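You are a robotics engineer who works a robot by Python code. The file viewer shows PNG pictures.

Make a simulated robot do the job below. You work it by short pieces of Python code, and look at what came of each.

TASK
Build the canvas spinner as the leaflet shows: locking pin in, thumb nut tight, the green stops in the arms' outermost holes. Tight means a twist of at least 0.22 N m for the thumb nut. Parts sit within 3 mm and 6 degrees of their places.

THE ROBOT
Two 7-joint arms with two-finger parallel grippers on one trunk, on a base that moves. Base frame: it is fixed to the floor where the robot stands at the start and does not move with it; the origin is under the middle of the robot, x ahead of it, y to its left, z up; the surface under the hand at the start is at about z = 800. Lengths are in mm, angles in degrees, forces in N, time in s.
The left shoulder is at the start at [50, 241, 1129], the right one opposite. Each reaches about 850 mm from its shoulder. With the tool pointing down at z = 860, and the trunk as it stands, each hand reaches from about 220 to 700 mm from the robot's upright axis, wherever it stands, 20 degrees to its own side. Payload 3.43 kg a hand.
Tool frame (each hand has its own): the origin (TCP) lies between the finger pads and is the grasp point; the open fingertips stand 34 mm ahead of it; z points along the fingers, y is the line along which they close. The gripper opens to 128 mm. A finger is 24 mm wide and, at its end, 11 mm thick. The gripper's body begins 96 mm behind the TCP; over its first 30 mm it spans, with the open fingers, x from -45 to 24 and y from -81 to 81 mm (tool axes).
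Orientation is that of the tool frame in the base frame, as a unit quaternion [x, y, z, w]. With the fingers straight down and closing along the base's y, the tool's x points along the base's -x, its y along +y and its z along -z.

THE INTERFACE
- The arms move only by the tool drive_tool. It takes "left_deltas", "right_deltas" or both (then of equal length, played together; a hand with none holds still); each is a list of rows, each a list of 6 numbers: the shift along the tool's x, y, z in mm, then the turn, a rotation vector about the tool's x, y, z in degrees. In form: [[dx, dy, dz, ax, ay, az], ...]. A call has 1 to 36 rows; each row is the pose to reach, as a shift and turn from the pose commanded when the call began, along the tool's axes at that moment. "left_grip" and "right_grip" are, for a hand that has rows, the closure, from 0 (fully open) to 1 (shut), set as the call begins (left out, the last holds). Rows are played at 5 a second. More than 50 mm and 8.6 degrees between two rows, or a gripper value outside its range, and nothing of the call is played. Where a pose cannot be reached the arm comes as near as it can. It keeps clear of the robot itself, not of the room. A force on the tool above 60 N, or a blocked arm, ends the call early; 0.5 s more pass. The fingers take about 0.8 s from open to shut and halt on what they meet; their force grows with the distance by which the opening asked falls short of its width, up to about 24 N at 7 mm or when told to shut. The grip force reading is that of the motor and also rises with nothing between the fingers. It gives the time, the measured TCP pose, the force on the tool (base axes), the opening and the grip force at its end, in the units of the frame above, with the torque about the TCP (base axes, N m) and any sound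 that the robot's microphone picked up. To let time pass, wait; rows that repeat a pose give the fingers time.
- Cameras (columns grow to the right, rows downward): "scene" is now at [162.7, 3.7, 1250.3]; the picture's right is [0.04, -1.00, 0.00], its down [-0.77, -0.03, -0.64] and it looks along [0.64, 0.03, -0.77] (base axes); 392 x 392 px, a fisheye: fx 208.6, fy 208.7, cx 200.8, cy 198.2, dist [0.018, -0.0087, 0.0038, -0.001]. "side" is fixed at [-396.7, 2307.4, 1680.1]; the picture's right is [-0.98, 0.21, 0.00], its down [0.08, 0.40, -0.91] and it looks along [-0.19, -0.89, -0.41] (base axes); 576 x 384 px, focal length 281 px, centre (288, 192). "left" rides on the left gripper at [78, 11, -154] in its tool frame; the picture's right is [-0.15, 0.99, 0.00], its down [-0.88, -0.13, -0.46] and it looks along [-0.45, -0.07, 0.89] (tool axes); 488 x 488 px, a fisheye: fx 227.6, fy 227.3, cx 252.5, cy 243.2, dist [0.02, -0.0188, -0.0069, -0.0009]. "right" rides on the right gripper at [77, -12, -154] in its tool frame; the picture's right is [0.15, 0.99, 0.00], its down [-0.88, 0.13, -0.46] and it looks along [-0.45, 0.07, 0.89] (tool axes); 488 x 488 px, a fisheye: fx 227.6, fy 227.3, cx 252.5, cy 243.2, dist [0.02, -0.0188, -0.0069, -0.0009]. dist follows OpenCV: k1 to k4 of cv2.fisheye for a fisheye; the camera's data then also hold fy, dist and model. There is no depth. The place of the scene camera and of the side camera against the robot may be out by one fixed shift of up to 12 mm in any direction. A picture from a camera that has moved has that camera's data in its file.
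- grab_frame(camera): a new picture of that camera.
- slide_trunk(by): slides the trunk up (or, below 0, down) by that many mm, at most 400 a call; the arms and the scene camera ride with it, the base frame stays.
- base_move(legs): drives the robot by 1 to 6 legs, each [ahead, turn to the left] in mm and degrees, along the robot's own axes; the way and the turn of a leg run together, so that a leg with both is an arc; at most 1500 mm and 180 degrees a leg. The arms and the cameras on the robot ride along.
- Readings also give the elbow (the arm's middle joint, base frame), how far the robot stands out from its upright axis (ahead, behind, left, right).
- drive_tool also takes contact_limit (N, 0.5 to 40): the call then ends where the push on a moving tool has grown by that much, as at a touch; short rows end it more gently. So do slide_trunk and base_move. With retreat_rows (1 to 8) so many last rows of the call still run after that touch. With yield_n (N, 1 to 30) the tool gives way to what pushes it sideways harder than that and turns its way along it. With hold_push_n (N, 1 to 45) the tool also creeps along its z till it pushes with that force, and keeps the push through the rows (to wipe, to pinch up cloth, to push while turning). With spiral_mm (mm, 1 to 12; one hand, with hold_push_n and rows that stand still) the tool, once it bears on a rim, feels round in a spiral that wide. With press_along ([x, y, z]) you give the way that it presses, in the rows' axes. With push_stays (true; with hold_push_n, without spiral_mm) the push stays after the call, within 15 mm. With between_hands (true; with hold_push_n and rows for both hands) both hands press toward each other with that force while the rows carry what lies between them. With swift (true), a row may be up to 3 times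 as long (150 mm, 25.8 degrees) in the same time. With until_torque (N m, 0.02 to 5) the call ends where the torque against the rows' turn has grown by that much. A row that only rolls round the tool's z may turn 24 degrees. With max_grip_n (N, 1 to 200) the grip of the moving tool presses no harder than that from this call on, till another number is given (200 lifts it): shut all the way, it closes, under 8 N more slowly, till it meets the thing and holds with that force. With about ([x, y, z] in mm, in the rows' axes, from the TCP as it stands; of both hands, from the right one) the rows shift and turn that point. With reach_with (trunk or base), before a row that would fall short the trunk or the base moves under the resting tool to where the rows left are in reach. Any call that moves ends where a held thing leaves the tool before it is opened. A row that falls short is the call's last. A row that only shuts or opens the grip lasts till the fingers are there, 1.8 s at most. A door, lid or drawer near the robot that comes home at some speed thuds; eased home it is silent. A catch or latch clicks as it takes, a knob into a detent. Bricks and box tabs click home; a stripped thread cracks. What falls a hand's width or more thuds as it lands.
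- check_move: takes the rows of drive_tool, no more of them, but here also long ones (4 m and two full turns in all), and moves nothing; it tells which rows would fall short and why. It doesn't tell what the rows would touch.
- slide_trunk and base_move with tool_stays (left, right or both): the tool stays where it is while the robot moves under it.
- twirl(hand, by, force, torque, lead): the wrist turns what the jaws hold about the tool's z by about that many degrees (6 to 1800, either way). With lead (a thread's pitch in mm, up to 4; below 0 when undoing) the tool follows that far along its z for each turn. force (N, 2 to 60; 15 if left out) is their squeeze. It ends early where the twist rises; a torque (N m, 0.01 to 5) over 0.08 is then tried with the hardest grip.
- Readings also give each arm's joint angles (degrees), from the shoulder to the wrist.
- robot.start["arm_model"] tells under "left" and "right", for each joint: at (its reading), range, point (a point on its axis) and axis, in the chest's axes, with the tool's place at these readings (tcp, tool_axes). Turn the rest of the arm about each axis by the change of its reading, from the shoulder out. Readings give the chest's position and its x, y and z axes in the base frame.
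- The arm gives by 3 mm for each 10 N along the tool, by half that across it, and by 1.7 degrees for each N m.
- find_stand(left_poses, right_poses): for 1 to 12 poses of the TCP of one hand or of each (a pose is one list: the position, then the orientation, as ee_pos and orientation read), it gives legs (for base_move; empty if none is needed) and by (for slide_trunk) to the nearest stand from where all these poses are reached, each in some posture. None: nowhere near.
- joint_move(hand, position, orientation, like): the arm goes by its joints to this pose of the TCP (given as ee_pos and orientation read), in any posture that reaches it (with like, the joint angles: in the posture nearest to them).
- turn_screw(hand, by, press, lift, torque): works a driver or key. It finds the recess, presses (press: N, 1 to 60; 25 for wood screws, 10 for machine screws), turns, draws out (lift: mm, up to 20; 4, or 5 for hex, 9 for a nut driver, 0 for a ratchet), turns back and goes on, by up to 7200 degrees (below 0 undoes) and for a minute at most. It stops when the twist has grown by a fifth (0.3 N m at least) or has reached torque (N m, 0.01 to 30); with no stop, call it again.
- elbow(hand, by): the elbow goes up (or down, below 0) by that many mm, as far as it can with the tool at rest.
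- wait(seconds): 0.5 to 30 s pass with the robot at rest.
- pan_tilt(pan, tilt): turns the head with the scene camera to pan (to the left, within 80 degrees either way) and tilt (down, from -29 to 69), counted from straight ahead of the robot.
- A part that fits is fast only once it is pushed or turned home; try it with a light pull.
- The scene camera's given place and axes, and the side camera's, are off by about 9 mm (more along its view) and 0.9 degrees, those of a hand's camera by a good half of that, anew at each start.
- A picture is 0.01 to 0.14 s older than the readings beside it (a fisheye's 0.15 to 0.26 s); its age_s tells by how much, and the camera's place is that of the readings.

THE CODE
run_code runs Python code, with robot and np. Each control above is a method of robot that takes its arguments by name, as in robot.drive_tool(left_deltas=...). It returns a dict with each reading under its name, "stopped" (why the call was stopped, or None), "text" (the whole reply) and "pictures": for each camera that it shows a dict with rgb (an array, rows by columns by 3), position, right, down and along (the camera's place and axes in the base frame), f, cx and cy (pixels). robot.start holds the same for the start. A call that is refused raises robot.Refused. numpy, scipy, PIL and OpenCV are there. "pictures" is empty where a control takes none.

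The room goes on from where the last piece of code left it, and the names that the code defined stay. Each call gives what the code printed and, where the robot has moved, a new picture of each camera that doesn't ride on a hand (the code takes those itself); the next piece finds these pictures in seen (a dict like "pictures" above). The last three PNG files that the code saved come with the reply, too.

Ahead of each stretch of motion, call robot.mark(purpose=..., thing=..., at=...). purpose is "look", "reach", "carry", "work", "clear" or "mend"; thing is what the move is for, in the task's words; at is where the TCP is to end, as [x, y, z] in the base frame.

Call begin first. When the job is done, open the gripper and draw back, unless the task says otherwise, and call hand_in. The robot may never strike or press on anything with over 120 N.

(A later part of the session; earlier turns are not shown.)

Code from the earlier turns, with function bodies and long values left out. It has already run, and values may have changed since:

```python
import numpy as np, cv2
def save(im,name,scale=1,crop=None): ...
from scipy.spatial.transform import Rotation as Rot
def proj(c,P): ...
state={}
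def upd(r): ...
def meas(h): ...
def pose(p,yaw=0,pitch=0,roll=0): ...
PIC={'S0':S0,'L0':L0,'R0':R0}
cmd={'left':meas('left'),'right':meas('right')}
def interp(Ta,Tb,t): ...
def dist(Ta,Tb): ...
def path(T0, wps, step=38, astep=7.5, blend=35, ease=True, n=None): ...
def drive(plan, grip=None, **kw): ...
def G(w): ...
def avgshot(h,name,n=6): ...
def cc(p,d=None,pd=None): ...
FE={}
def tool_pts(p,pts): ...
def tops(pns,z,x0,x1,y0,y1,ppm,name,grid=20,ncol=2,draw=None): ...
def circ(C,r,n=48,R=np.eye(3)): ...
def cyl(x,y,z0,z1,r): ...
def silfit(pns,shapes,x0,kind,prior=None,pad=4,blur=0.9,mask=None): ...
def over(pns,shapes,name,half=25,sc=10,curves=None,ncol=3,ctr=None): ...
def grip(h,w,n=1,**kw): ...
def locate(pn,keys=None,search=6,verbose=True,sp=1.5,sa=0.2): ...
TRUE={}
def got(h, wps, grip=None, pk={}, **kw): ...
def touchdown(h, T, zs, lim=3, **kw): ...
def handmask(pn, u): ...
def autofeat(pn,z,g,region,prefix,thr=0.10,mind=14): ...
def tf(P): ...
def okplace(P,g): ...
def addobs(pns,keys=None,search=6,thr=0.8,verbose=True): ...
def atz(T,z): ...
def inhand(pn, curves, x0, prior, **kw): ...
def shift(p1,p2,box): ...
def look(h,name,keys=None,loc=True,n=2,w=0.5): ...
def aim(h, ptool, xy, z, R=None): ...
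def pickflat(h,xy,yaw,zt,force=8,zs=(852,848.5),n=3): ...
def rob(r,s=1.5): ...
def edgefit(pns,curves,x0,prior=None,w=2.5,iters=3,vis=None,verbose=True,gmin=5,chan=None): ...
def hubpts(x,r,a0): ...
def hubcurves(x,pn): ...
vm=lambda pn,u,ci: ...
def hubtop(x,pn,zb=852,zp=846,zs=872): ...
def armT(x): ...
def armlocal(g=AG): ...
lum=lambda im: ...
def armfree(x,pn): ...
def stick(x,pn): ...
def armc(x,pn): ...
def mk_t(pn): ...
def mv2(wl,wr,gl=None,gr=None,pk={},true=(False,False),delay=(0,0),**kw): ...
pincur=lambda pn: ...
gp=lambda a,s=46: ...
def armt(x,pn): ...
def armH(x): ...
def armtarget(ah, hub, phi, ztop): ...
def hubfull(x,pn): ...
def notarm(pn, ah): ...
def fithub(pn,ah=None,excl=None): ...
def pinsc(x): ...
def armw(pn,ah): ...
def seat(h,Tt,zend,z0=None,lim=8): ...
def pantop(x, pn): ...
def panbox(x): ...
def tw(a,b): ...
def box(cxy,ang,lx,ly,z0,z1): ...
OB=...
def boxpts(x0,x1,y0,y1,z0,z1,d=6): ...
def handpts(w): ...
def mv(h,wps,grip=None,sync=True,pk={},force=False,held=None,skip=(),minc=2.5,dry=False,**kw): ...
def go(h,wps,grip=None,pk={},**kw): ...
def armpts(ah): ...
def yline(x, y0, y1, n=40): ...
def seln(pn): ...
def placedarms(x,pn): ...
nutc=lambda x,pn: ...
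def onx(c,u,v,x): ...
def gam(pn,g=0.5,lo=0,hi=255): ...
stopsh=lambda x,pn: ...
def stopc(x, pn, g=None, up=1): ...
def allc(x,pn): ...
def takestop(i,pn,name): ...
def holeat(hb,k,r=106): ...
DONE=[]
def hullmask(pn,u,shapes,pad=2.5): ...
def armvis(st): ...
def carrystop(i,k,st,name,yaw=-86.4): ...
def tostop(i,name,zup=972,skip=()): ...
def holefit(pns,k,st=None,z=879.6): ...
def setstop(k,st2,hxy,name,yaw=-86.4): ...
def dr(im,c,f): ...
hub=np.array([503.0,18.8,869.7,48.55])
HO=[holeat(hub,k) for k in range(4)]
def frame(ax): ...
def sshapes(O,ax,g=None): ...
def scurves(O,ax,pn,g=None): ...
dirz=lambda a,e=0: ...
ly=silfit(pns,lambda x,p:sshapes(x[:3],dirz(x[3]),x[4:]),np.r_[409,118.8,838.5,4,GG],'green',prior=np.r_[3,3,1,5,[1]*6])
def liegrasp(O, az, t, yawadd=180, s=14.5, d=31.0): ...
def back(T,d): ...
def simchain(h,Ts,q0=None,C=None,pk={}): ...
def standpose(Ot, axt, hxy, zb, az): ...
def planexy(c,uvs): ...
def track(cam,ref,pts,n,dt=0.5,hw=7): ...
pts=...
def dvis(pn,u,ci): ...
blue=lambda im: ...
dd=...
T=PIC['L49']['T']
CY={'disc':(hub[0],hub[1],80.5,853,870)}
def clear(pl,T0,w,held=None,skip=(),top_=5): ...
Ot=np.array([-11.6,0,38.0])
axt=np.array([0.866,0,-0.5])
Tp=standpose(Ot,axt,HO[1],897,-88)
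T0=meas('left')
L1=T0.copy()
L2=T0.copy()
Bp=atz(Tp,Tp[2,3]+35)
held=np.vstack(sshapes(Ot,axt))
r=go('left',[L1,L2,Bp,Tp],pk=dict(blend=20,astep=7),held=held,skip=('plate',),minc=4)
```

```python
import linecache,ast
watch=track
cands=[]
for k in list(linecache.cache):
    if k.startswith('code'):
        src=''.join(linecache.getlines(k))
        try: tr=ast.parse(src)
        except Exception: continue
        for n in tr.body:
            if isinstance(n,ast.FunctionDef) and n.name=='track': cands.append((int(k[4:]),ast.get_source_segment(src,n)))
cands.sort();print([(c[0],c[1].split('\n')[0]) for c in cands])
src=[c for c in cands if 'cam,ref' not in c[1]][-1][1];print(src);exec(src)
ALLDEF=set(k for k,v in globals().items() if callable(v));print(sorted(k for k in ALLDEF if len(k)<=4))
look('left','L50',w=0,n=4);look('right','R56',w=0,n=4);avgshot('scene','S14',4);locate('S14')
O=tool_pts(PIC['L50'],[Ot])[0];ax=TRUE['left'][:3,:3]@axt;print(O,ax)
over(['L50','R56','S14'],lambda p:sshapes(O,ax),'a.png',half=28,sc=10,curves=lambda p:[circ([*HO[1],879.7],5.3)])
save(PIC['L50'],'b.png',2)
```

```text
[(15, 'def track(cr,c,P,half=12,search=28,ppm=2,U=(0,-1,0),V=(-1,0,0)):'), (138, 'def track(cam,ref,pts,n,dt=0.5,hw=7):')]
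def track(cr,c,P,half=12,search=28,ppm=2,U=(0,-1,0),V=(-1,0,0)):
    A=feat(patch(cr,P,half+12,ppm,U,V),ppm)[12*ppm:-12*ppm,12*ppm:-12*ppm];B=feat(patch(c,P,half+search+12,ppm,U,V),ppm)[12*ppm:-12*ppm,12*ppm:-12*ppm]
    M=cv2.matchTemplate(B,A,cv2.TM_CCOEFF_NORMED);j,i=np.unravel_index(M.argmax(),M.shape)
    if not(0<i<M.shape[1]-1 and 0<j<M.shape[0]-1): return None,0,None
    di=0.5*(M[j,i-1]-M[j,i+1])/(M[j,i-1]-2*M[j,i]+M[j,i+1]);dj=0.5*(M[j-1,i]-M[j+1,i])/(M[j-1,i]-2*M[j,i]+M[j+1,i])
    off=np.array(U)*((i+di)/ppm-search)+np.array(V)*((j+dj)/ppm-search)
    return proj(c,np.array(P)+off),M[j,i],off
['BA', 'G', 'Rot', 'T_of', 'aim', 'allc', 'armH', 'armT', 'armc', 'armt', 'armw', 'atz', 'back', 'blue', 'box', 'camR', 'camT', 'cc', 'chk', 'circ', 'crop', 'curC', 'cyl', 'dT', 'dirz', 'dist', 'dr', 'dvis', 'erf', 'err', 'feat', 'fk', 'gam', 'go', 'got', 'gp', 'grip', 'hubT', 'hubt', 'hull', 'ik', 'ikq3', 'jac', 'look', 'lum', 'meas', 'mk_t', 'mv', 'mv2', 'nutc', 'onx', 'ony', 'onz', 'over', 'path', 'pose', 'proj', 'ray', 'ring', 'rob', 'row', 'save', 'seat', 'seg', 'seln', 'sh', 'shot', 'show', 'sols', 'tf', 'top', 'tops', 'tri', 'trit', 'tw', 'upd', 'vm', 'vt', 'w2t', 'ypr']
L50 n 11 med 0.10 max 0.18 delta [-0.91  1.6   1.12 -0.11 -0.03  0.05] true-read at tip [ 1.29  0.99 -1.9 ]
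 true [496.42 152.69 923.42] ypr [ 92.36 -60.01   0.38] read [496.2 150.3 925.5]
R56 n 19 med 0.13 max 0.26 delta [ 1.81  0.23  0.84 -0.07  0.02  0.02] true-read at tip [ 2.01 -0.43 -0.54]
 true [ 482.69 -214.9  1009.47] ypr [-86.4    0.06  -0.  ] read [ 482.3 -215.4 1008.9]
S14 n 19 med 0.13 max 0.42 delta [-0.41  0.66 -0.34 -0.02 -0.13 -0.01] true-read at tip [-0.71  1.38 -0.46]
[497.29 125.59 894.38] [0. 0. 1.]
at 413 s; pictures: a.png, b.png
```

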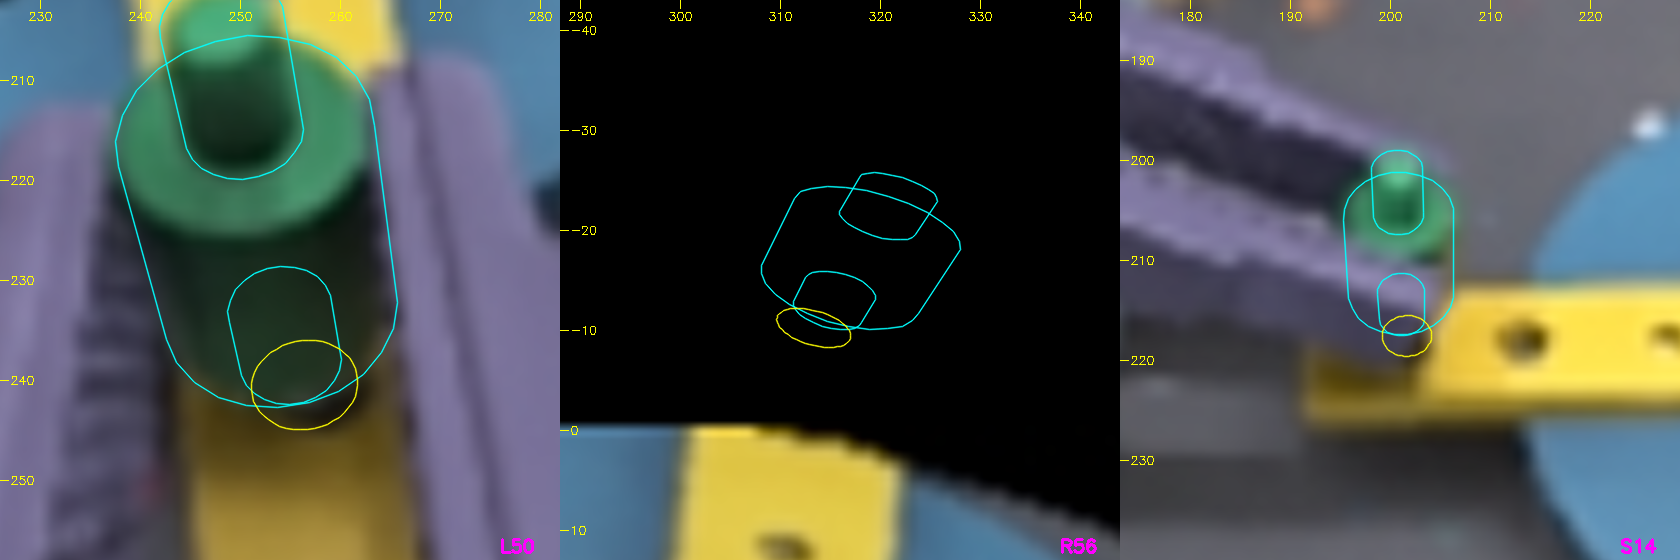

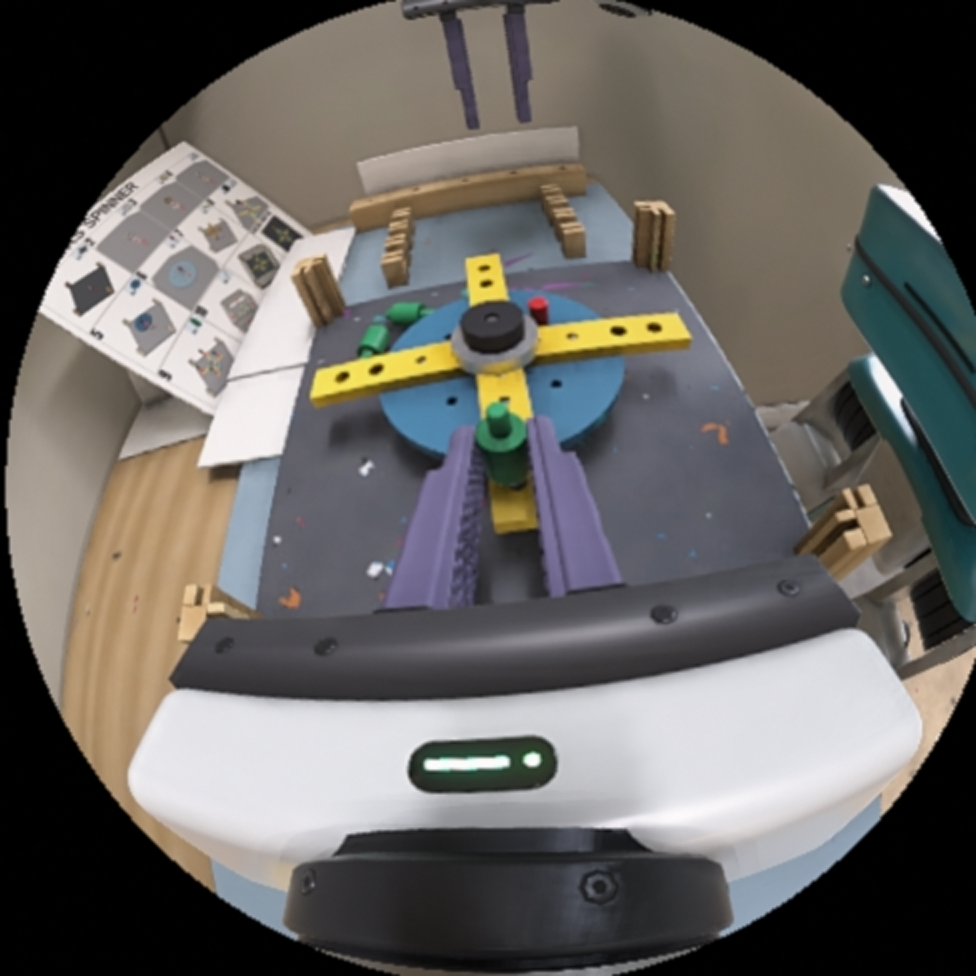

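```python
SG=np.array([10.9,25.7,4.7,39.5])
def armvis(st=None,extra=()):
    def f(pn,u,ci):
        sh=[cyl(*hub[:2],880,890,28.2),cyl(*hub[:2],890,905,20),cyl(473,-15.7,870,889,7)]+[cyl(*HO[k],880,906,11) for k in DONE]+[cyl(*HO[k],906,919,5) for k in DONE]+list(extra)
        ok=vm(pn,u,ci)&hullmask(pn,u,sh)
        for h in('left','right'):
            if h!=PIC[pn]['cam']:
                T=TRUE[h];w=state[h+'_opening']/2
                B=[np.array([[x,s_*y,z] for x in(-13,13) for y,z in((w,35),(w+11,35),(w,-96),(w+19,-96),(w+18,0))],float)@T[:3,:3].T+T[:3,3] for s_ in(-1,1)]
                if np.linalg.norm(T[:2,3]-hub[:2])<200: ok&=hullmask(pn,u,B,1.5)
        return ok
    return f
def holefit(pns,k,extra=(),z=879.6):
    def cv(x,pn):
        C=armc([x[0]-80*np.cos(np.radians(x[2])),x[1]-80*np.sin(np.radians(x[2])),z,x[2]],pn)
        a=np.radians(x[2]);n=np.array([-np.sin(a),np.cos(a),0]);s=(cc(pn)['position']-np.r_[x[:2],z])@n
        return ([C[0]] if s<14 else [])+([C[1]] if s>-14 else [])+C[5:]
    return edgefit(pns,cv,np.r_[HO[k],hub[3]-45+90*k],prior=np.array([3,3,1]),chan=lum,vis=armvis(None,extra),w=2.5,iters=4)
def topc(x,pn):
    C=stopc(x,pn);R=Rot.from_euler('xy',x[3:5],degrees=True).as_matrix()
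    return [circ(np.array(x[:3])+R[:,2]*SG[1],SG[0],40,R),C[2],C[0]]
def heldvis(pn,u,ci): return np.ones(len(u),bool) if ci<2 or PIC[pn]['cam']!='scene' else np.zeros(len(u),bool)
s=edgefit(['L50','S14'],topc,np.r_[O,0,0],prior=np.array([1,1,1,1.5,1.5]),w=2,iters=4,vis=heldvis,gmin=4)
hf=holefit(['L50'],1,sshapes(O,ax));hf=holefit(['R56'],1);hf=holefit(['L48'],1);hf=holefit(['L49'],1)
h2=edgefit(['L50'],placedarms,hub,prior=np.array([1,1,1,3]),chan=lum,vis=armvis(None,sshapes(O,ax)));print(holeat(h2,1))
over(['L50','S14'],None,'a.png',half=34,sc=11,curves=lambda p:topc(s,p)+[circ([*hf[:2],879.7],5.3)])
```

```text
fit [496.85 126.33 894.91   1.33   1.05] n 123 med res 0.31 px
fit [494.96 124.97  94.18] n 27 med res 0.13 px
fit [496.44 124.6   93.55] n 3 med res 0.00 px
fit [496.25 124.12  93.96] n 98 med res 0.10 px
fit [495.87 124.03  94.74] n 79 med res 0.19 px
fit [502.84  18.49 868.33  48.83] n 423 med res 0.19 px
[495.76 124.26]
at 413 s; pictures: a.png
```

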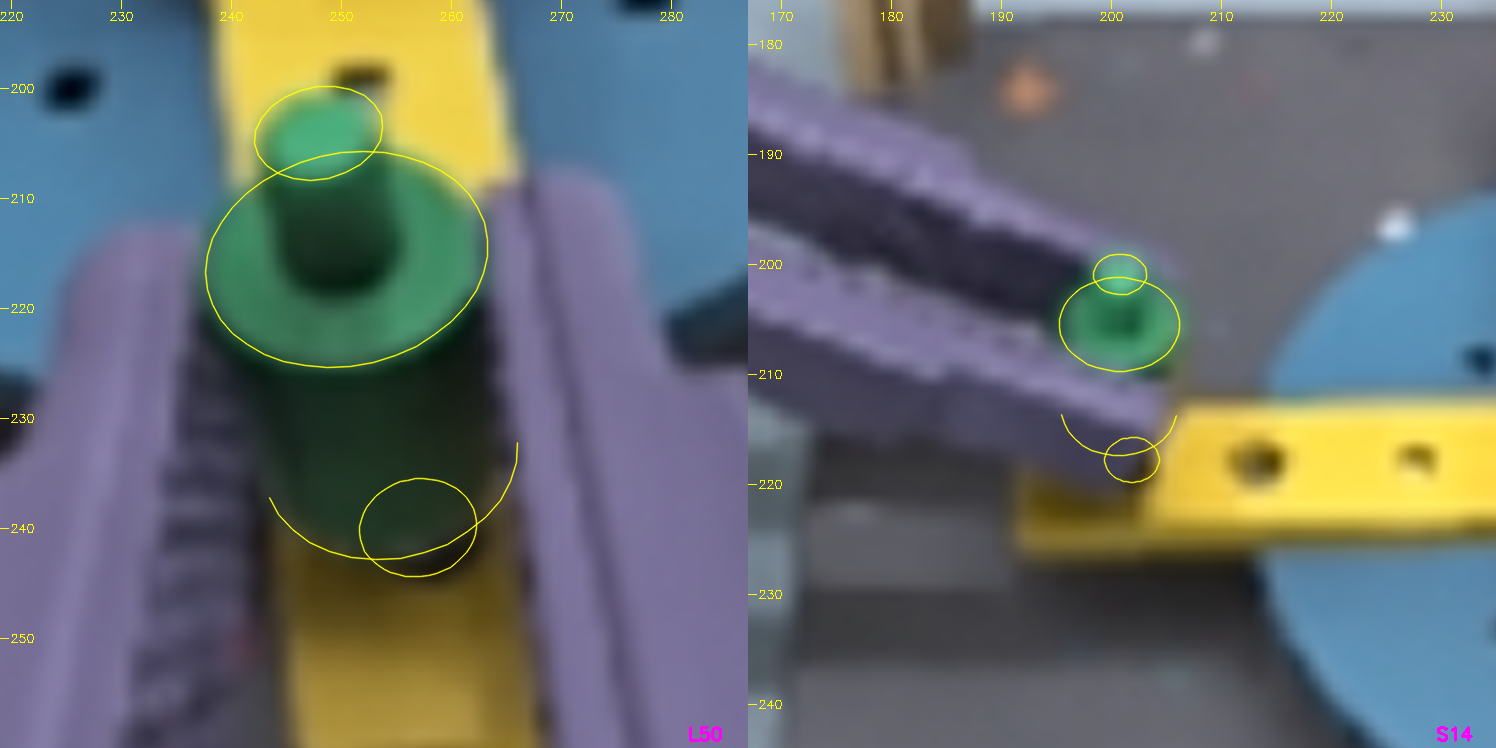

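```python
def shiftdown(h,dxy,dzs,lim=2):
    cmd[h]=TRUE[h].copy();pl=[]
    for dz in dzs: A=TRUE[h].copy();A[:3,3]+=[dxy[0],dxy[1],-dz];pl.append(A)
    return drive({h:pl},contact_limit=lim)
Ow=np.array([497.15,125.85,894.5]);Ot=(np.linalg.inv(TRUE['left'])@np.r_[Ow,1])[:3]
r=shiftdown('left',np.array([495.7,124.3])-Ow[:2],[1,2.5,4,5.5,7,9,11,13])
look('left','L51',n=4);look('right','R57',w=0,n=4)
O=tool_pts(PIC['L51'],[Ot])[0];ax=TRUE['left'][:3,:3]@axt;print(O,ax)
def rotorc(x,pn):
    R=Rot.from_euler('xy',x[4:6],degrees=True).as_matrix();c0=np.array([x[0],x[1],845.])
    out=[]
    for k in range(4):
        a=x[3]-45+90*k;C=armc([x[0]+26*np.cos(np.radians(a)),x[1]+26*np.sin(np.radians(a)),x[2]+10,a],pn);out+=[(P-c0)@R.T+c0 for P in C[5:]]
    return out
rf=edgefit(['L51','R57'],rotorc,np.r_[hub,0,0],prior=np.array([1,1,1,3,3,3]),chan=lum,vis=armvis(None,sshapes(O,ax)))
over(['L51'],lambda p:sshapes(O,ax),'a.png',half=60,sc=7,curves=lambda p:rotorc(rf,p),ctr=O)
```

```text
[left off target by 6.1 mm 0.1 deg]
t=415.5 stopped=stopped in row 8 (left hand): the force on the tool changed by as much as was asked; the commanded pose now lies on the row's line, as far along as the tool got
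 left pos [494.4, 148.3, 915.8] F [0.1, -0.1, -0.1] Tq [0.04, 0.01, -0.02] open 21.0 gf 11.4 q [69.3, 58.3, -81.9, 112.2, -54.4, 42.1, -60.2] elbow [291.6, 579.3, 1064.0]
 left joints allow a turn about the tool's z of: [120.0, -290.0]
 stopped in row 8 (left hand): the force on the tool changed by as much as was asked; the commanded pose now lies on the row's line, as far along as the tool got
 wait: F [-0.8, 0.3, -0.5] Tq [0.0, 0.0, 0.01] open 21.0 gf 11.7 []
L51 n 14 med 0.08 max 0.16 delta [-0.19  1.61  0.47  0.04 -0.04  0.04] true-read at tip [ 0.5   0.98 -1.14]
 true [495.03 150.63 915.05] ypr [ 92.48 -60.06   0.53] read [494.3 148.3 915.8]
R57 n 19 med 0.12 max 0.27 delta [ 1.77  0.28  0.73 -0.08  0.03  0.02] true-read at tip [ 2.02 -0.44 -0.41]
 true [ 482.72 -214.9  1009.6 ] ypr [-86.39   0.06   0.02] read [ 482.3 -215.4 1009. ]
[495.72 123.76 886.15] [0. 0. 1.]
fit [502.82  18.98 869.12  48.34   0.12   0.01] n 370 med res 0.22 px
at 416 s; pictures: scene, side, a.png
```

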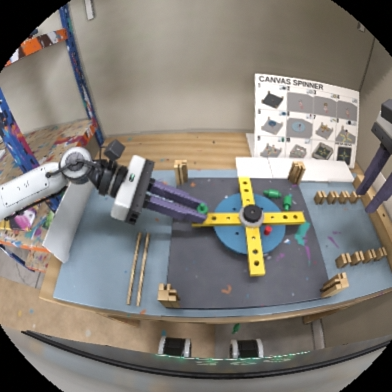

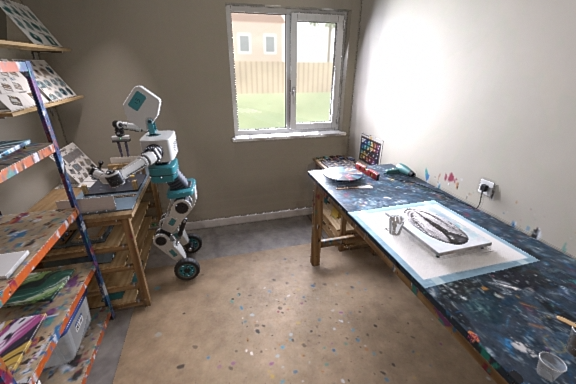

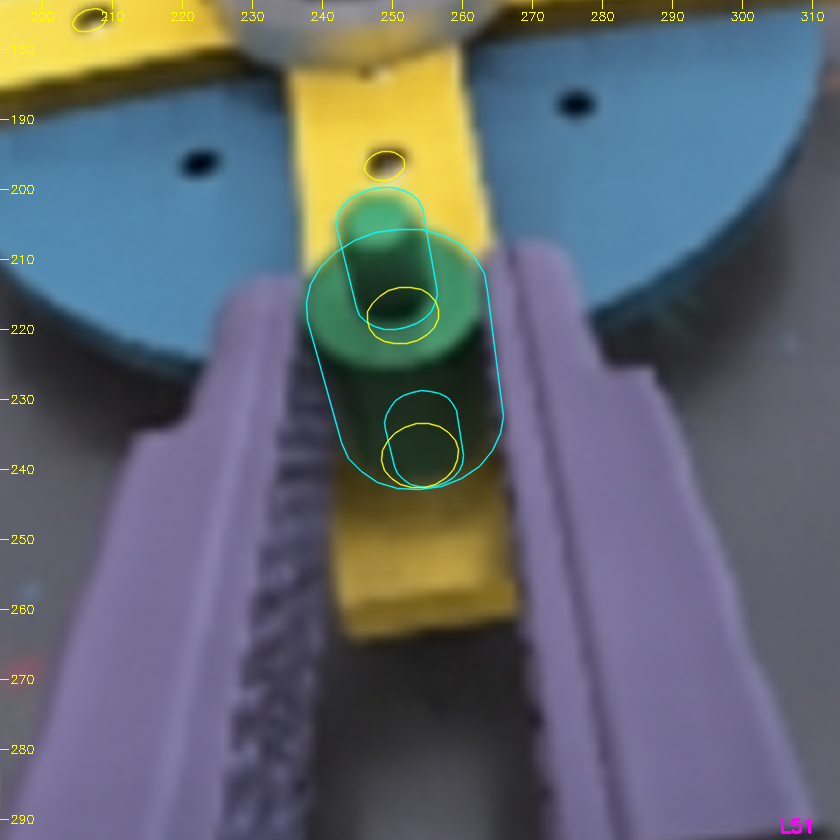

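```python
def dr(im,c,f):
    a=93.83
    for P in armc([495.76-80*np.cos(np.radians(a)),124.26-80*np.sin(np.radians(a)),879.7,a],'R38'):
        cv2.polylines(im,[np.round(f(P)).astype(np.int32)],False,(255,0,0),1)
avgshot('scene','S15',4);locate('S15')
tops(['L50','L51','S14','S15'],879.7,470,525,45,160,8,'a.png',grid=10,ncol=2,draw=dr)
for pn,hb in(('L50',None),('L51',None),('R56',None),('R57',None)):
    rf=edgefit([pn],rotorc,np.r_[hub,0,0],prior=np.array([1,1,.2,3,.3,.3]),chan=lum,vis=armvis(None,sshapes(O,ax)+sshapes(Ow,ax)))
```

```text
S15 n 18 med 0.11 max 0.37 delta [-0.26  0.62 -0.25 -0.02 -0.13  0.01] true-read at tip [-0.62  1.3  -0.56]
fit [502.68  19.04 868.8   49.01   0.3   -0.25] n 174 med res 0.20 px
fit [502.67  18.46 868.9   48.48   0.22  -0.23] n 174 med res 0.19 px
fit [502.88  19.09 868.97  48.94  -0.26   0.36] n 189 med res 0.19 px
fit [502.77  18.86 868.96  48.38  -0.27   0.3 ] n 190 med res 0.21 px
at 416 s; pictures: a.png
```

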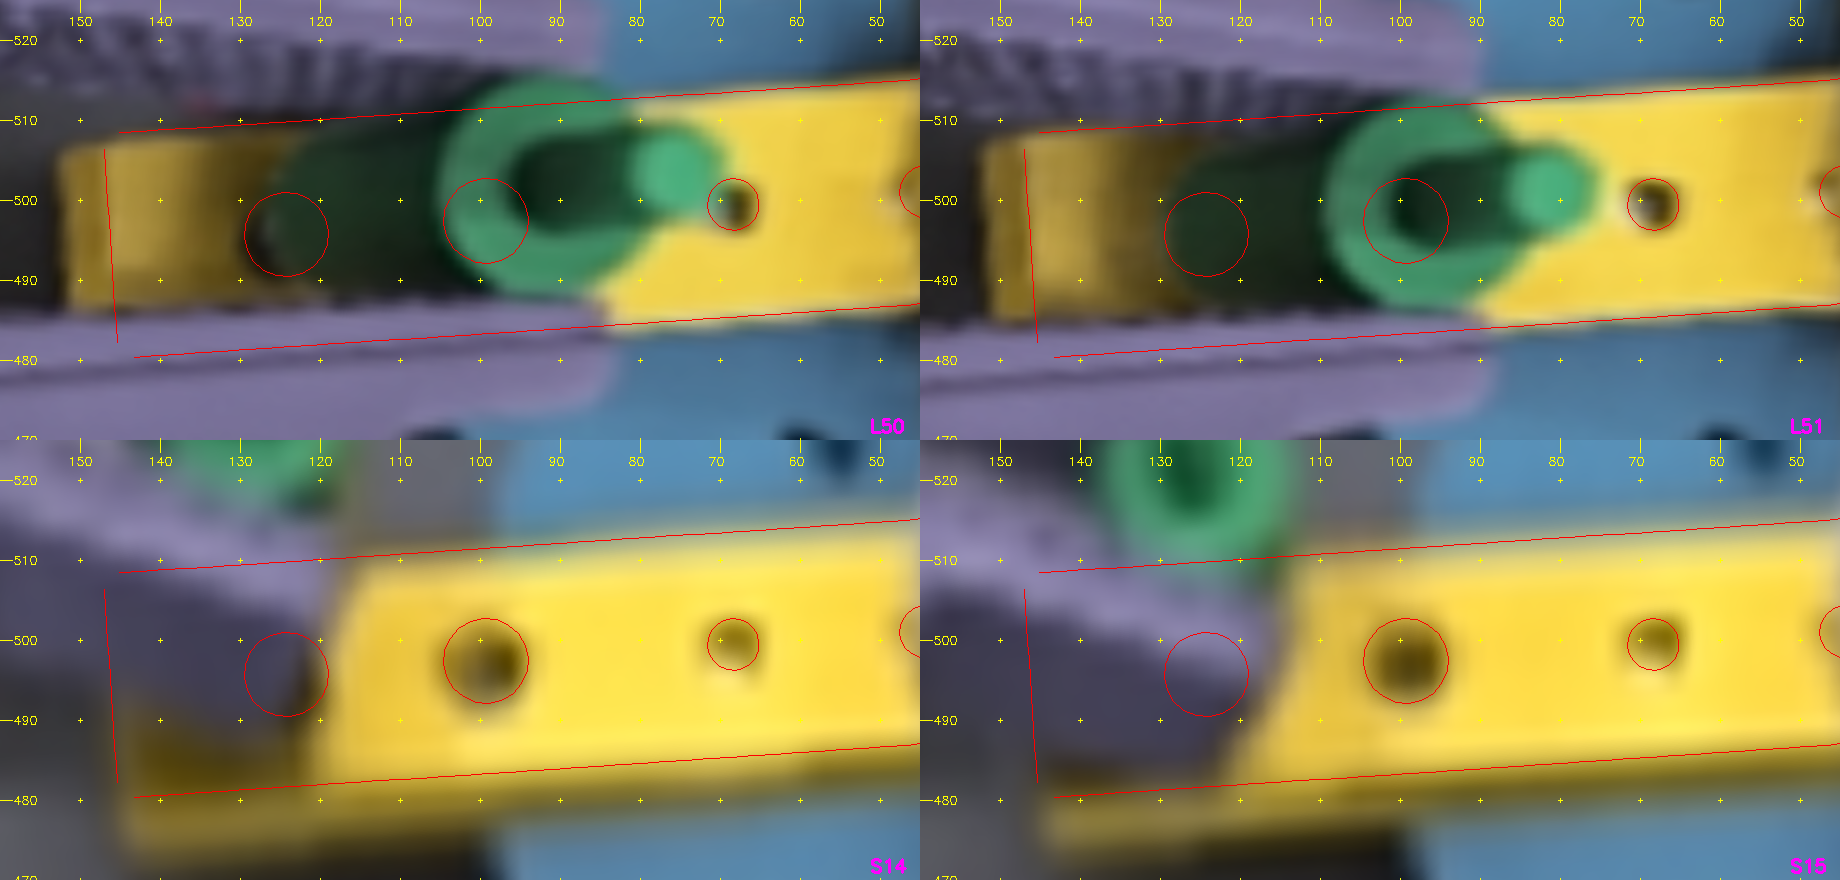

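```python
r=shiftdown('left',[0,0.3],[1.2,2.4,3.6,4.6,5.5],lim=2.5)
look('left','L52',n=4);look('right','R58',w=0,n=4)
O=tool_pts(PIC['L52'],[Ot])[0];ax=TRUE['left'][:3,:3]@axt;print(O,ax)
for pn in('L52','R58'): rf=edgefit([pn],rotorc,np.r_[hub,0,0],prior=np.array([1,1,1,3,3,3]),chan=lum,vis=armvis(None,sshapes(O,ax)))
rf=edgefit(['R57'],rotorc,np.r_[hub,0,0],prior=np.array([1,1,1,3,3,3]),chan=lum,vis=armvis(None,sshapes(O,ax)))
over(['L52'],lambda p:sshapes(O,ax),'a.png',half=60,sc=7,curves=lambda p:rotorc(rf,p),ctr=O)
tops(['R58','L52'],838.5,520,630,-125,0,7,'b.png',grid=10)
```

```text
t=417.3 stopped=None
 left pos [495.5, 148.8, 910.4] F [-0.5, 0.8, 0.2] Tq [0.03, -0.01, 0.01] open 21.0 gf 11.3 q [68.6, 58.1, -82.0, 111.9, -54.5, 41.8, -60.9] elbow [291.8, 577.2, 1060.8]
 left joints allow a turn about the tool's z of: [120.0, -290.0]
 wait: F [0.4, 0.9, 0.6] Tq [-0.02, -0.01, 0.02] open 21.0 gf 11.7 []
L52 n 15 med 0.09 max 0.23 delta [ 1.27  1.71 -0.02 -0.05 -0.04  0.03] true-read at tip [-0.93  1.61 -1.15]
 true [495.34 150.67 909.46] ypr [ 92.51 -60.09   0.56] read [495.4 148.8 910.4]
R58 n 19 med 0.10 max 0.28 delta [ 1.85  0.32  0.82 -0.08  0.02  0.02] true-read at tip [ 2.08 -0.51 -0.47]
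 true [ 482.78 -214.87 1009.54] ypr [-86.39   0.06   0.01] read [ 482.3 -215.3 1009. ]
[496.02 123.79 880.58] [0. 0. 1.]
fit [502.73  17.1  867.94  48.51   0.08  -0.22] n 195 med res 0.18 px
fit [502.9   19.34 867.96  48.4   -0.06   0.35] n 190 med res 0.20 px
fit [502.88  19.31 868.06  48.39  -0.1    0.31] n 190 med res 0.20 px
at 418 s; pictures: scene, side, a.png, b.png
```

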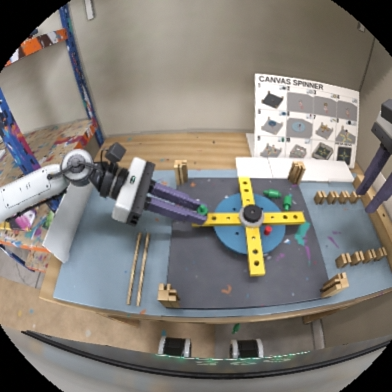

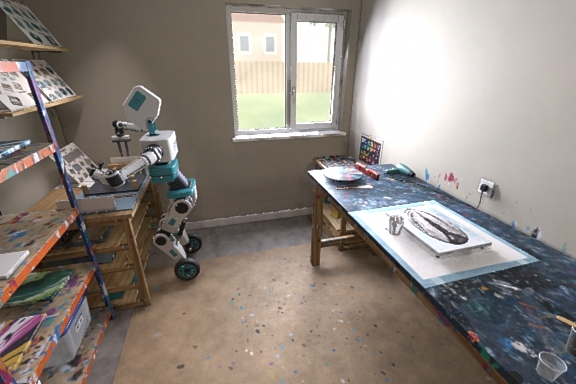

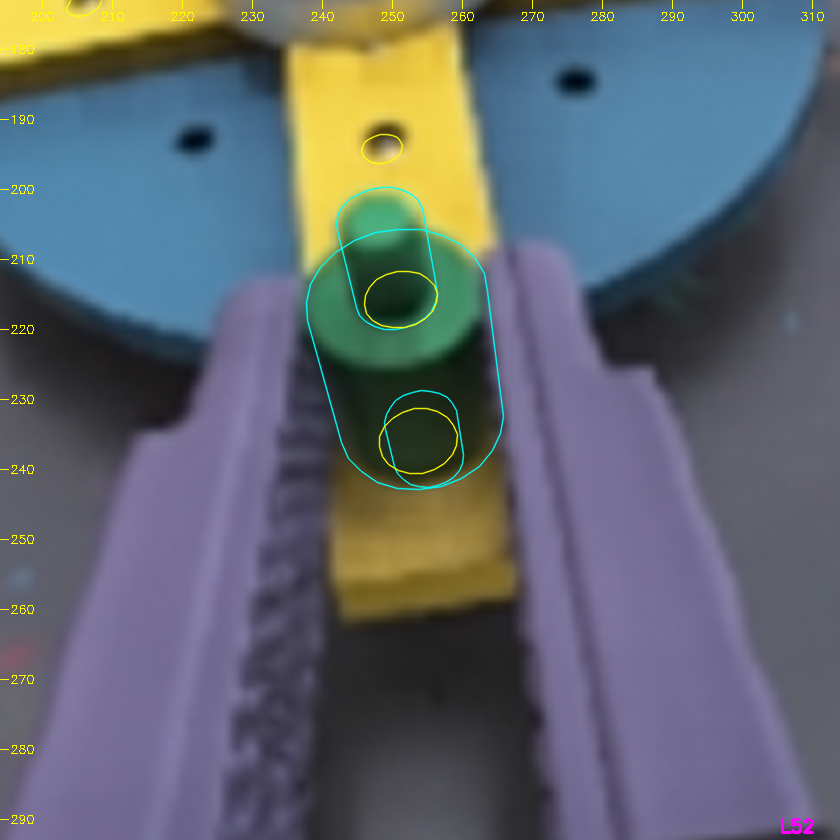

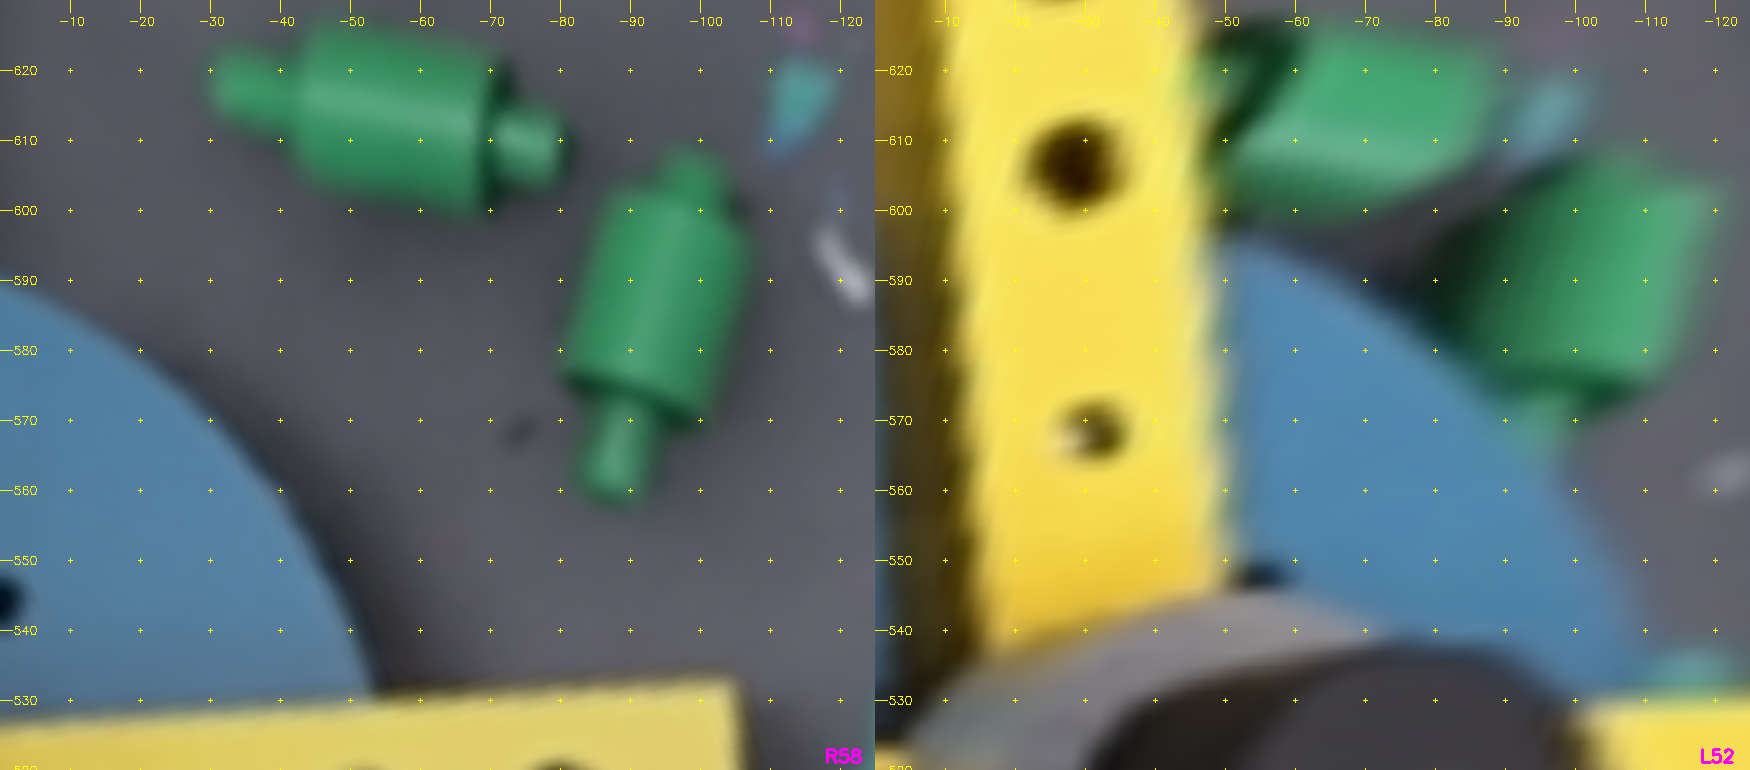

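```python
robot.mark(purpose='clear',thing='green stop',at=[492,260,985])
grip('left',36)
T0=meas('left');A=back(T0,45);A[2,3]+=4;Bk=back(T0,125);Bk[2,3]+=15
DONE.append(1);CY['pstop1']=(496.2,124,11,880,920)
r=go('left',[A,Bk],pk=dict(blend=20,step=30),skip=('armLeft',),minc=2)
look('left','L53',n=4);look('right','R59',w=0,n=4);avgshot('scene','S16',4);locate('S16')
s=edgefit(['L53','S16'],lambda x,p:stopc(x,p),[496.2,124,879.8,0,0],prior=np.array([1,1,3,2,2]),w=2,iters=4,vis=vm,gmin=3)
GF=np.r_[ly[4:]]
lB=silfit(['R59','S16'],lambda x,p:sshapes([x[0],x[1],838.5],dirz(x[2]),GF),np.r_[611,-69,81],'green',prior=np.r_[3,3,5]);print(lB)
lC=silfit(['R59','S16'],lambda x,p:sshapes([x[0],x[1],838.5],dirz(x[2]),GF),np.r_[599,-97,166],'green',prior=np.r_[3,3,5]);print(lC)
over(['R59','S16','L53'],lambda p:sshapes([*lB[:2],838.5],dirz(lB[2]))+sshapes([*lC[:2],838.5],dirz(lC[2])),'a.png',half=30,sc=9)
over(['L53','S16'],None,'b.png',half=25,sc=12,curves=lambda p:stopc([*s[:2],879.8],p))
```

```text
t=418.6 stopped=None
 left pos [495.4, 148.7, 910.5] F [0.4, 0.3, -0.4] Tq [0.0, -0.02, -0.01] open 36.0 gf 0.1 q [68.6, 58.1, -82.0, 111.9, -54.5, 41.8, -60.9] elbow [291.8, 577.2, 1060.8]
 left joints allow a turn about the tool's z of: [120.0, -290.0]
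 pred left end q [ 73.  73. -74. 109. -41.  60. -68.] elbow [ 227.  614. 1099.] min margin 32 max err 0.2 min wall gap 1140 rows 6
 clearance: pstop1 7@0.00, disc 35@0.00, shelfpost 55@0.94, plate 59@0.00, clamp 73@0.00
t=420.3 stopped=None
 left pos [492.0, 255.7, 989.1] F [-0.6, -0.4, -0.6] Tq [0.0, 0.03, 0.0] open 36.0 gf 0.0 q [71.9, 72.7, -72.0, 109.4, -41.4, 60.6, -67.5] elbow [224.9, 616.3, 1095.3]
 left joints allow a turn about the tool's z of: [110.0, -250.0]
 wait: F [-0.7, 0.4, 0.2] Tq [0.02, 0.0, 0.0] open 36.0 gf 0.0 []
L53 n 7 med 0.11 max 0.26 delta [ 0.07  1.24  0.52 -0.06 -0.05  0.1 ] true-read at tip [ 0.28  0.93 -1.23]
 true [492.49 257.76 987.7 ] ypr [ 92.55 -59.96   0.59] read [491.6 255.6 988.7]
R59 n 19 med 0.11 max 0.27 delta [ 1.72  0.25  0.8  -0.08  0.03  0.03] true-read at tip [ 1.97 -0.45 -0.49]
 true [ 482.67 -214.92 1009.52] ypr [-86.4    0.06   0.02] read [ 482.3 -215.4 1009. ]
S16 n 20 med 0.11 max 0.48 delta [-0.58  0.32 -0.17 -0.05 -0.09  0.01] true-read at tip [-0.72  1.33 -0.5 ]
fit [497.29 123.36 879.53  -0.22  -2.04] n 159 med res 0.26 px
[610.01 -70.73  78.6 ]
[597.98 -97.31 164.19]
at 421 s; pictures: scene, side, a.png, b.png
```

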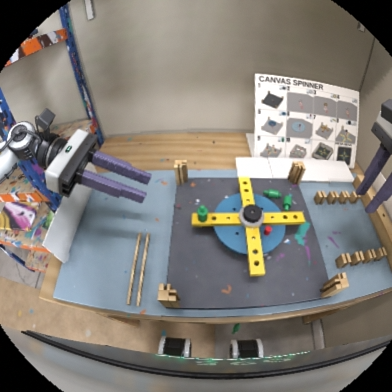

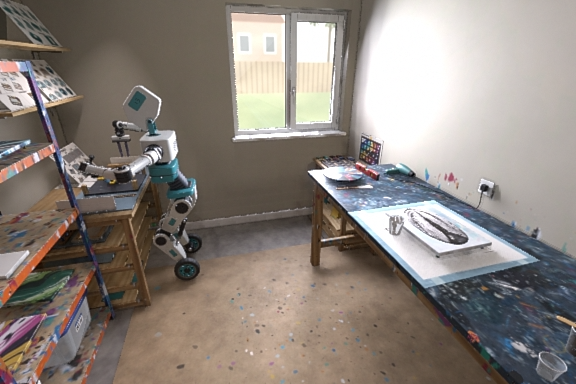

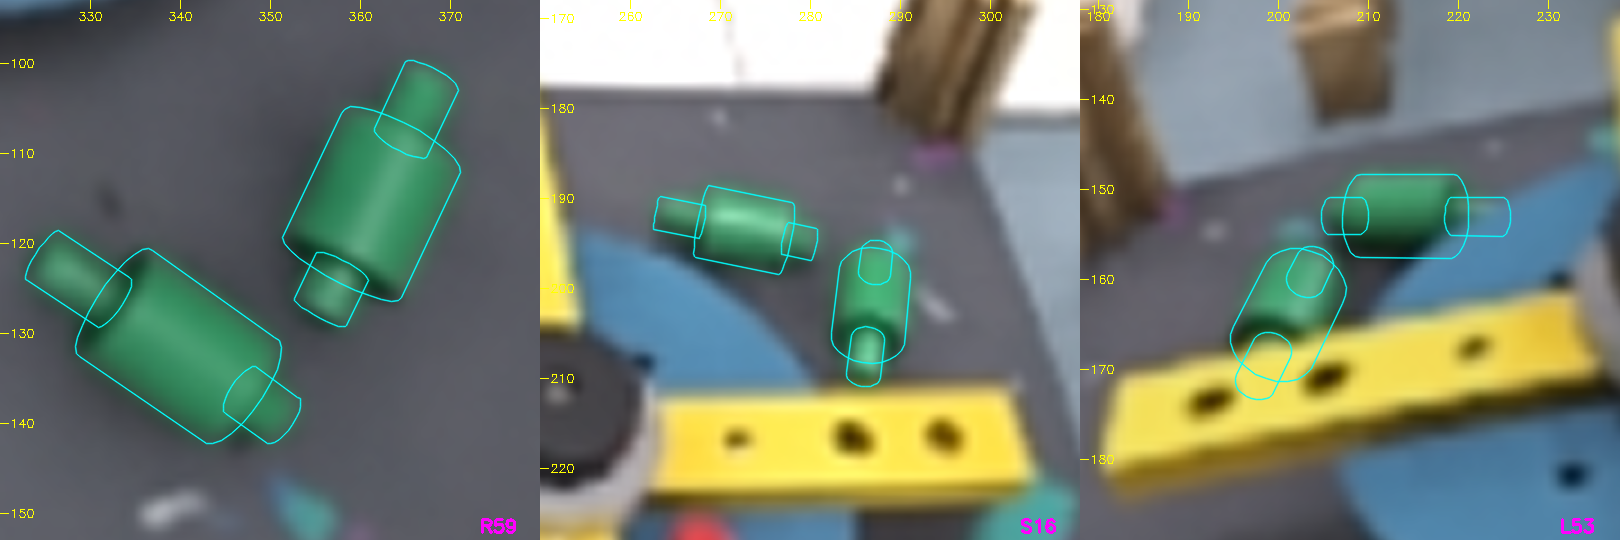

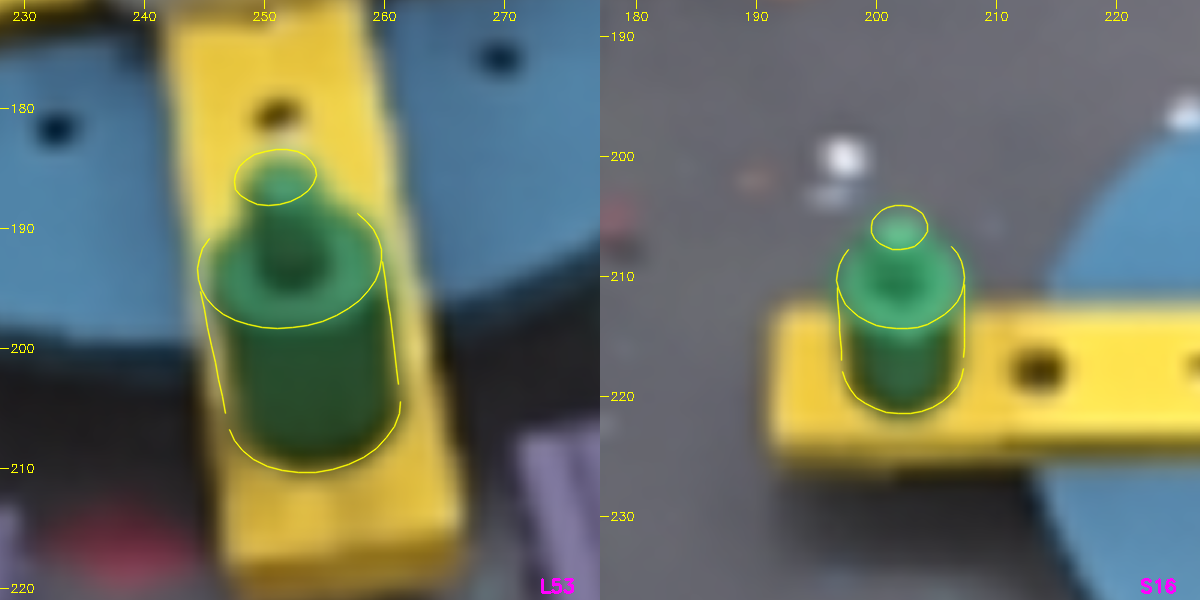

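```python
OB['lyC']=box(lC[:2]+13*dirz(lC[2])[:2],lC[2],27,22,827.5,849.5);OB['lyCpeg']=box(lC[:2]+15.5*dirz(lC[2])[:2],lC[2],49,10,833,844)
for t in (30,25,22):
  for w in (36,31):
    Tg=liegrasp([*lB[:2],838.5],lB[2],t,s=14.2,d=31.0+(30-t)*-0.15)
    Hv=back(Tg,32);Hv[2,3]+=10
    print(t,w,end='');clear(path(Hv,[Tg]),Hv,w)
Tg=liegrasp([*lB[:2],838.5],lB[2],25,s=14.2,d=30.3);Hv=back(Tg,32);Hv[2,3]+=10;B=back(Tg,50);B[2,3]+=70
T0=meas('right');Ti=np.linalg.inv(Tg);Ot=(Ti@np.r_[lB[:2],838.5,1])[:3];axt=Ti[:3,:3]@dirz(lB[2])
for az in (90,80,70):
    Tp=standpose(Ot,axt,HO[0],894,az);L1=back(Tg,15);L1[2,3]+=95
    simchain('right',[T0,B,Tg,L1,Tp,atz(Tp,Tp[2,3]-14)])
    clear([atz(Tp,Tp[2,3]-14)],Tp,22)
```

```text
30 36 clearance: plate 1@0.80, disc 8@0.80, lyC 17@0.80, armFar 19@0.80, lyCpeg 23@0.80
30 31 clearance: plate 1@0.80, disc 11@0.80, lyC 17@0.80, armFar 20@0.80, lyCpeg 23@0.80
25 36 clearance: plate 1@0.80, disc 9@0.80, lyC 17@0.80, lyCpeg 23@0.80, armFar 25@0.80
25 31 clearance: plate 1@0.80, disc 12@0.80, lyC 17@0.80, lyCpeg 23@0.80, armFar 25@0.80
22 36 clearance: plate 1@0.80, disc 10@0.80, lyC 16@0.80, lyCpeg 22@0.80, armFar 28@0.80
22 31 clearance: plate 1@0.80, disc 12@0.80, lyC 17@0.80, lyCpeg 23@0.80, armFar 28@0.80
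  -> [620. -24. 981.] q [102.   4. -98.  56. -87. 113. -28.] elbow [ 444. -154. 1187.] err 0.3 margin 2
  -> [615. -44. 866.] q [  92.    8. -103.   63.  -92.  103.  -24.] elbow [ 450. -178. 1131.] err 0.1 margin 3
  -> [617. -38. 975.] q [102.   7. -99.  60. -87. 112. -27.] elbow [ 444. -172. 1185.] err 0.2 margin 3
  -> [609.  -2. 921.] q [ 60.  46. -63.  83. -51.  61. -73.] elbow [ 348. -366. 1019.] err 0.0 margin 5
  -> [609.  -2. 907.] q [ 59.  45. -63.  82. -51.  60. -74.] elbow [ 347. -364. 1013.] err 0.3 margin 55
 clearance: armFar 1@0.50, disc 11@0.50, post+1-1 18@0.50, armRight 31@0.50, clamp 53@0.50
  -> [620. -24. 981.] q [102.   4. -98.  56. -87. 113. -28.] elbow [ 444. -154. 1187.] err 0.3 margin 2
  -> [615. -44. 866.] q [  92.    8. -103.   63.  -92.  103.  -24.] elbow [ 450. -178. 1131.] err 0.1 margin 3
  -> [617. -38. 975.] q [102.   7. -99.  60. -87. 112. -27.] elbow [ 444. -172. 1185.] err 0.2 margin 3
  -> [604.  -2. 921.] q [ 58.  52. -65.  95. -55.  47. -63.] elbow [ 324. -390. 1024.] err 0.1 margin 5
  -> [604.  -2. 907.] q [ 56.  51. -65.  94. -55.  46. -65.] elbow [ 323. -388. 1018.] err 0.3 margin 50
 clearance: armFar 1@0.50, disc 12@0.50, post+1-1 16@0.50, armRight 27@0.50, clamp 46@0.50
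  -> [620. -24. 981.] q [102.   4. -98.  56. -87. 113. -28.] elbow [ 444. -154. 1187.] err 0.3 margin 2
  -> [615. -44. 866.] q [  92.    8. -103.   63.  -92.  103.  -24.] elbow [ 450. -178. 1131.] err 0.1 margin 3
  -> [617. -38. 975.] q [102.   7. -99.  60. -87. 112. -27.] elbow [ 444. -172. 1185.] err 0.2 margin 3
  -> [599.  -0. 921.] q [ 59.  57. -69. 105. -66.  32. -47.] elbow [ 307. -407. 1035.] err 0.1 margin 5
  -> [599.  -0. 907.] q [ 57.  56. -69. 104. -65.  32. -50.] elbow [ 306. -405. 1029.] err 0.0 margin 40
 clearance: armFar 1@0.50, disc 12@0.50, armRight 27@0.50, post+1-1 37@0.50, clamp 41@0.50
at 421 s; pictures: none, as the robot has not moved
```

```python
Tg=liegrasp([*lB[:2],838.5],lB[2],28,s=15.5,d=30.7);Hv=back(Tg,30);Hv[2,3]+=9
B=pose(Hv[:3,3]+[-8,-12,70],lB[2]+180,14)
robot.mark(purpose='mend',thing='green stop lying on the plate',at=[float(v) for v in Tg[:3,3]])
r=go('right',[B,Hv],grip=33,pk=dict(blend=25,step=34),minc=8)
if r:
    look('right','R60',n=4)
    over(['R60'],lambda p:sshapes([*lB[:2],838.5],dirz(lB[2])),'a.png',half=55,sc=8,curves=lambda p:placedarms(hub,p)[0:8]+[circ([*hub[:2],869.7],80,120)],ctr=[612,-55,840])
    clear(path(TRUE['right'],[Tg]),TRUE['right'],33)
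```

```text
pred right end q [ 92.   3. -97.  56. -97. 111. -26.] elbow [ 450. -151. 1132.] min margin 4 max err 0.1 min wall gap 136 rows 10
 clearance: disc 16@0.98, armFar 25@0.98, plate 36@0.98, lyC 41@0.98, lyCpeg 49@0.98
t=423.2 stopped=None
 right pos [616.7, -28.5, 901.4] F [0.0, 0.5, 0.1] Tq [0.03, -0.01, 0.01] open 32.7 gf 0.1 q [98.5, 1.7, -109.5, 56.4, -83.8, 104.4, -25.9] elbow [446.2, -145.9, 1160.3]
 right joints allow a turn about the tool's z of: [200.0, -140.0]
 wait: F [0.5, 0.2, -0.4] Tq [0.01, -0.01, -0.02] open 32.7 gf 0.1 []
R60 n 5 med 0.10 max 0.24 delta [ 1.3  -1.33  0.75 -0.12  0.23  0.04] true-read at tip [ 2.07 -0.27 -1.33]
 true [618.29 -26.52 901.51] ypr [-101.48   27.78    0.12] read [616.8 -28.2 901.7]
 clearance: plate 1@0.80, disc 10@0.80, lyC 18@0.80, armFar 21@0.80, lyCpeg 24@0.80
at 424 s; pictures: scene, side, a.png
```

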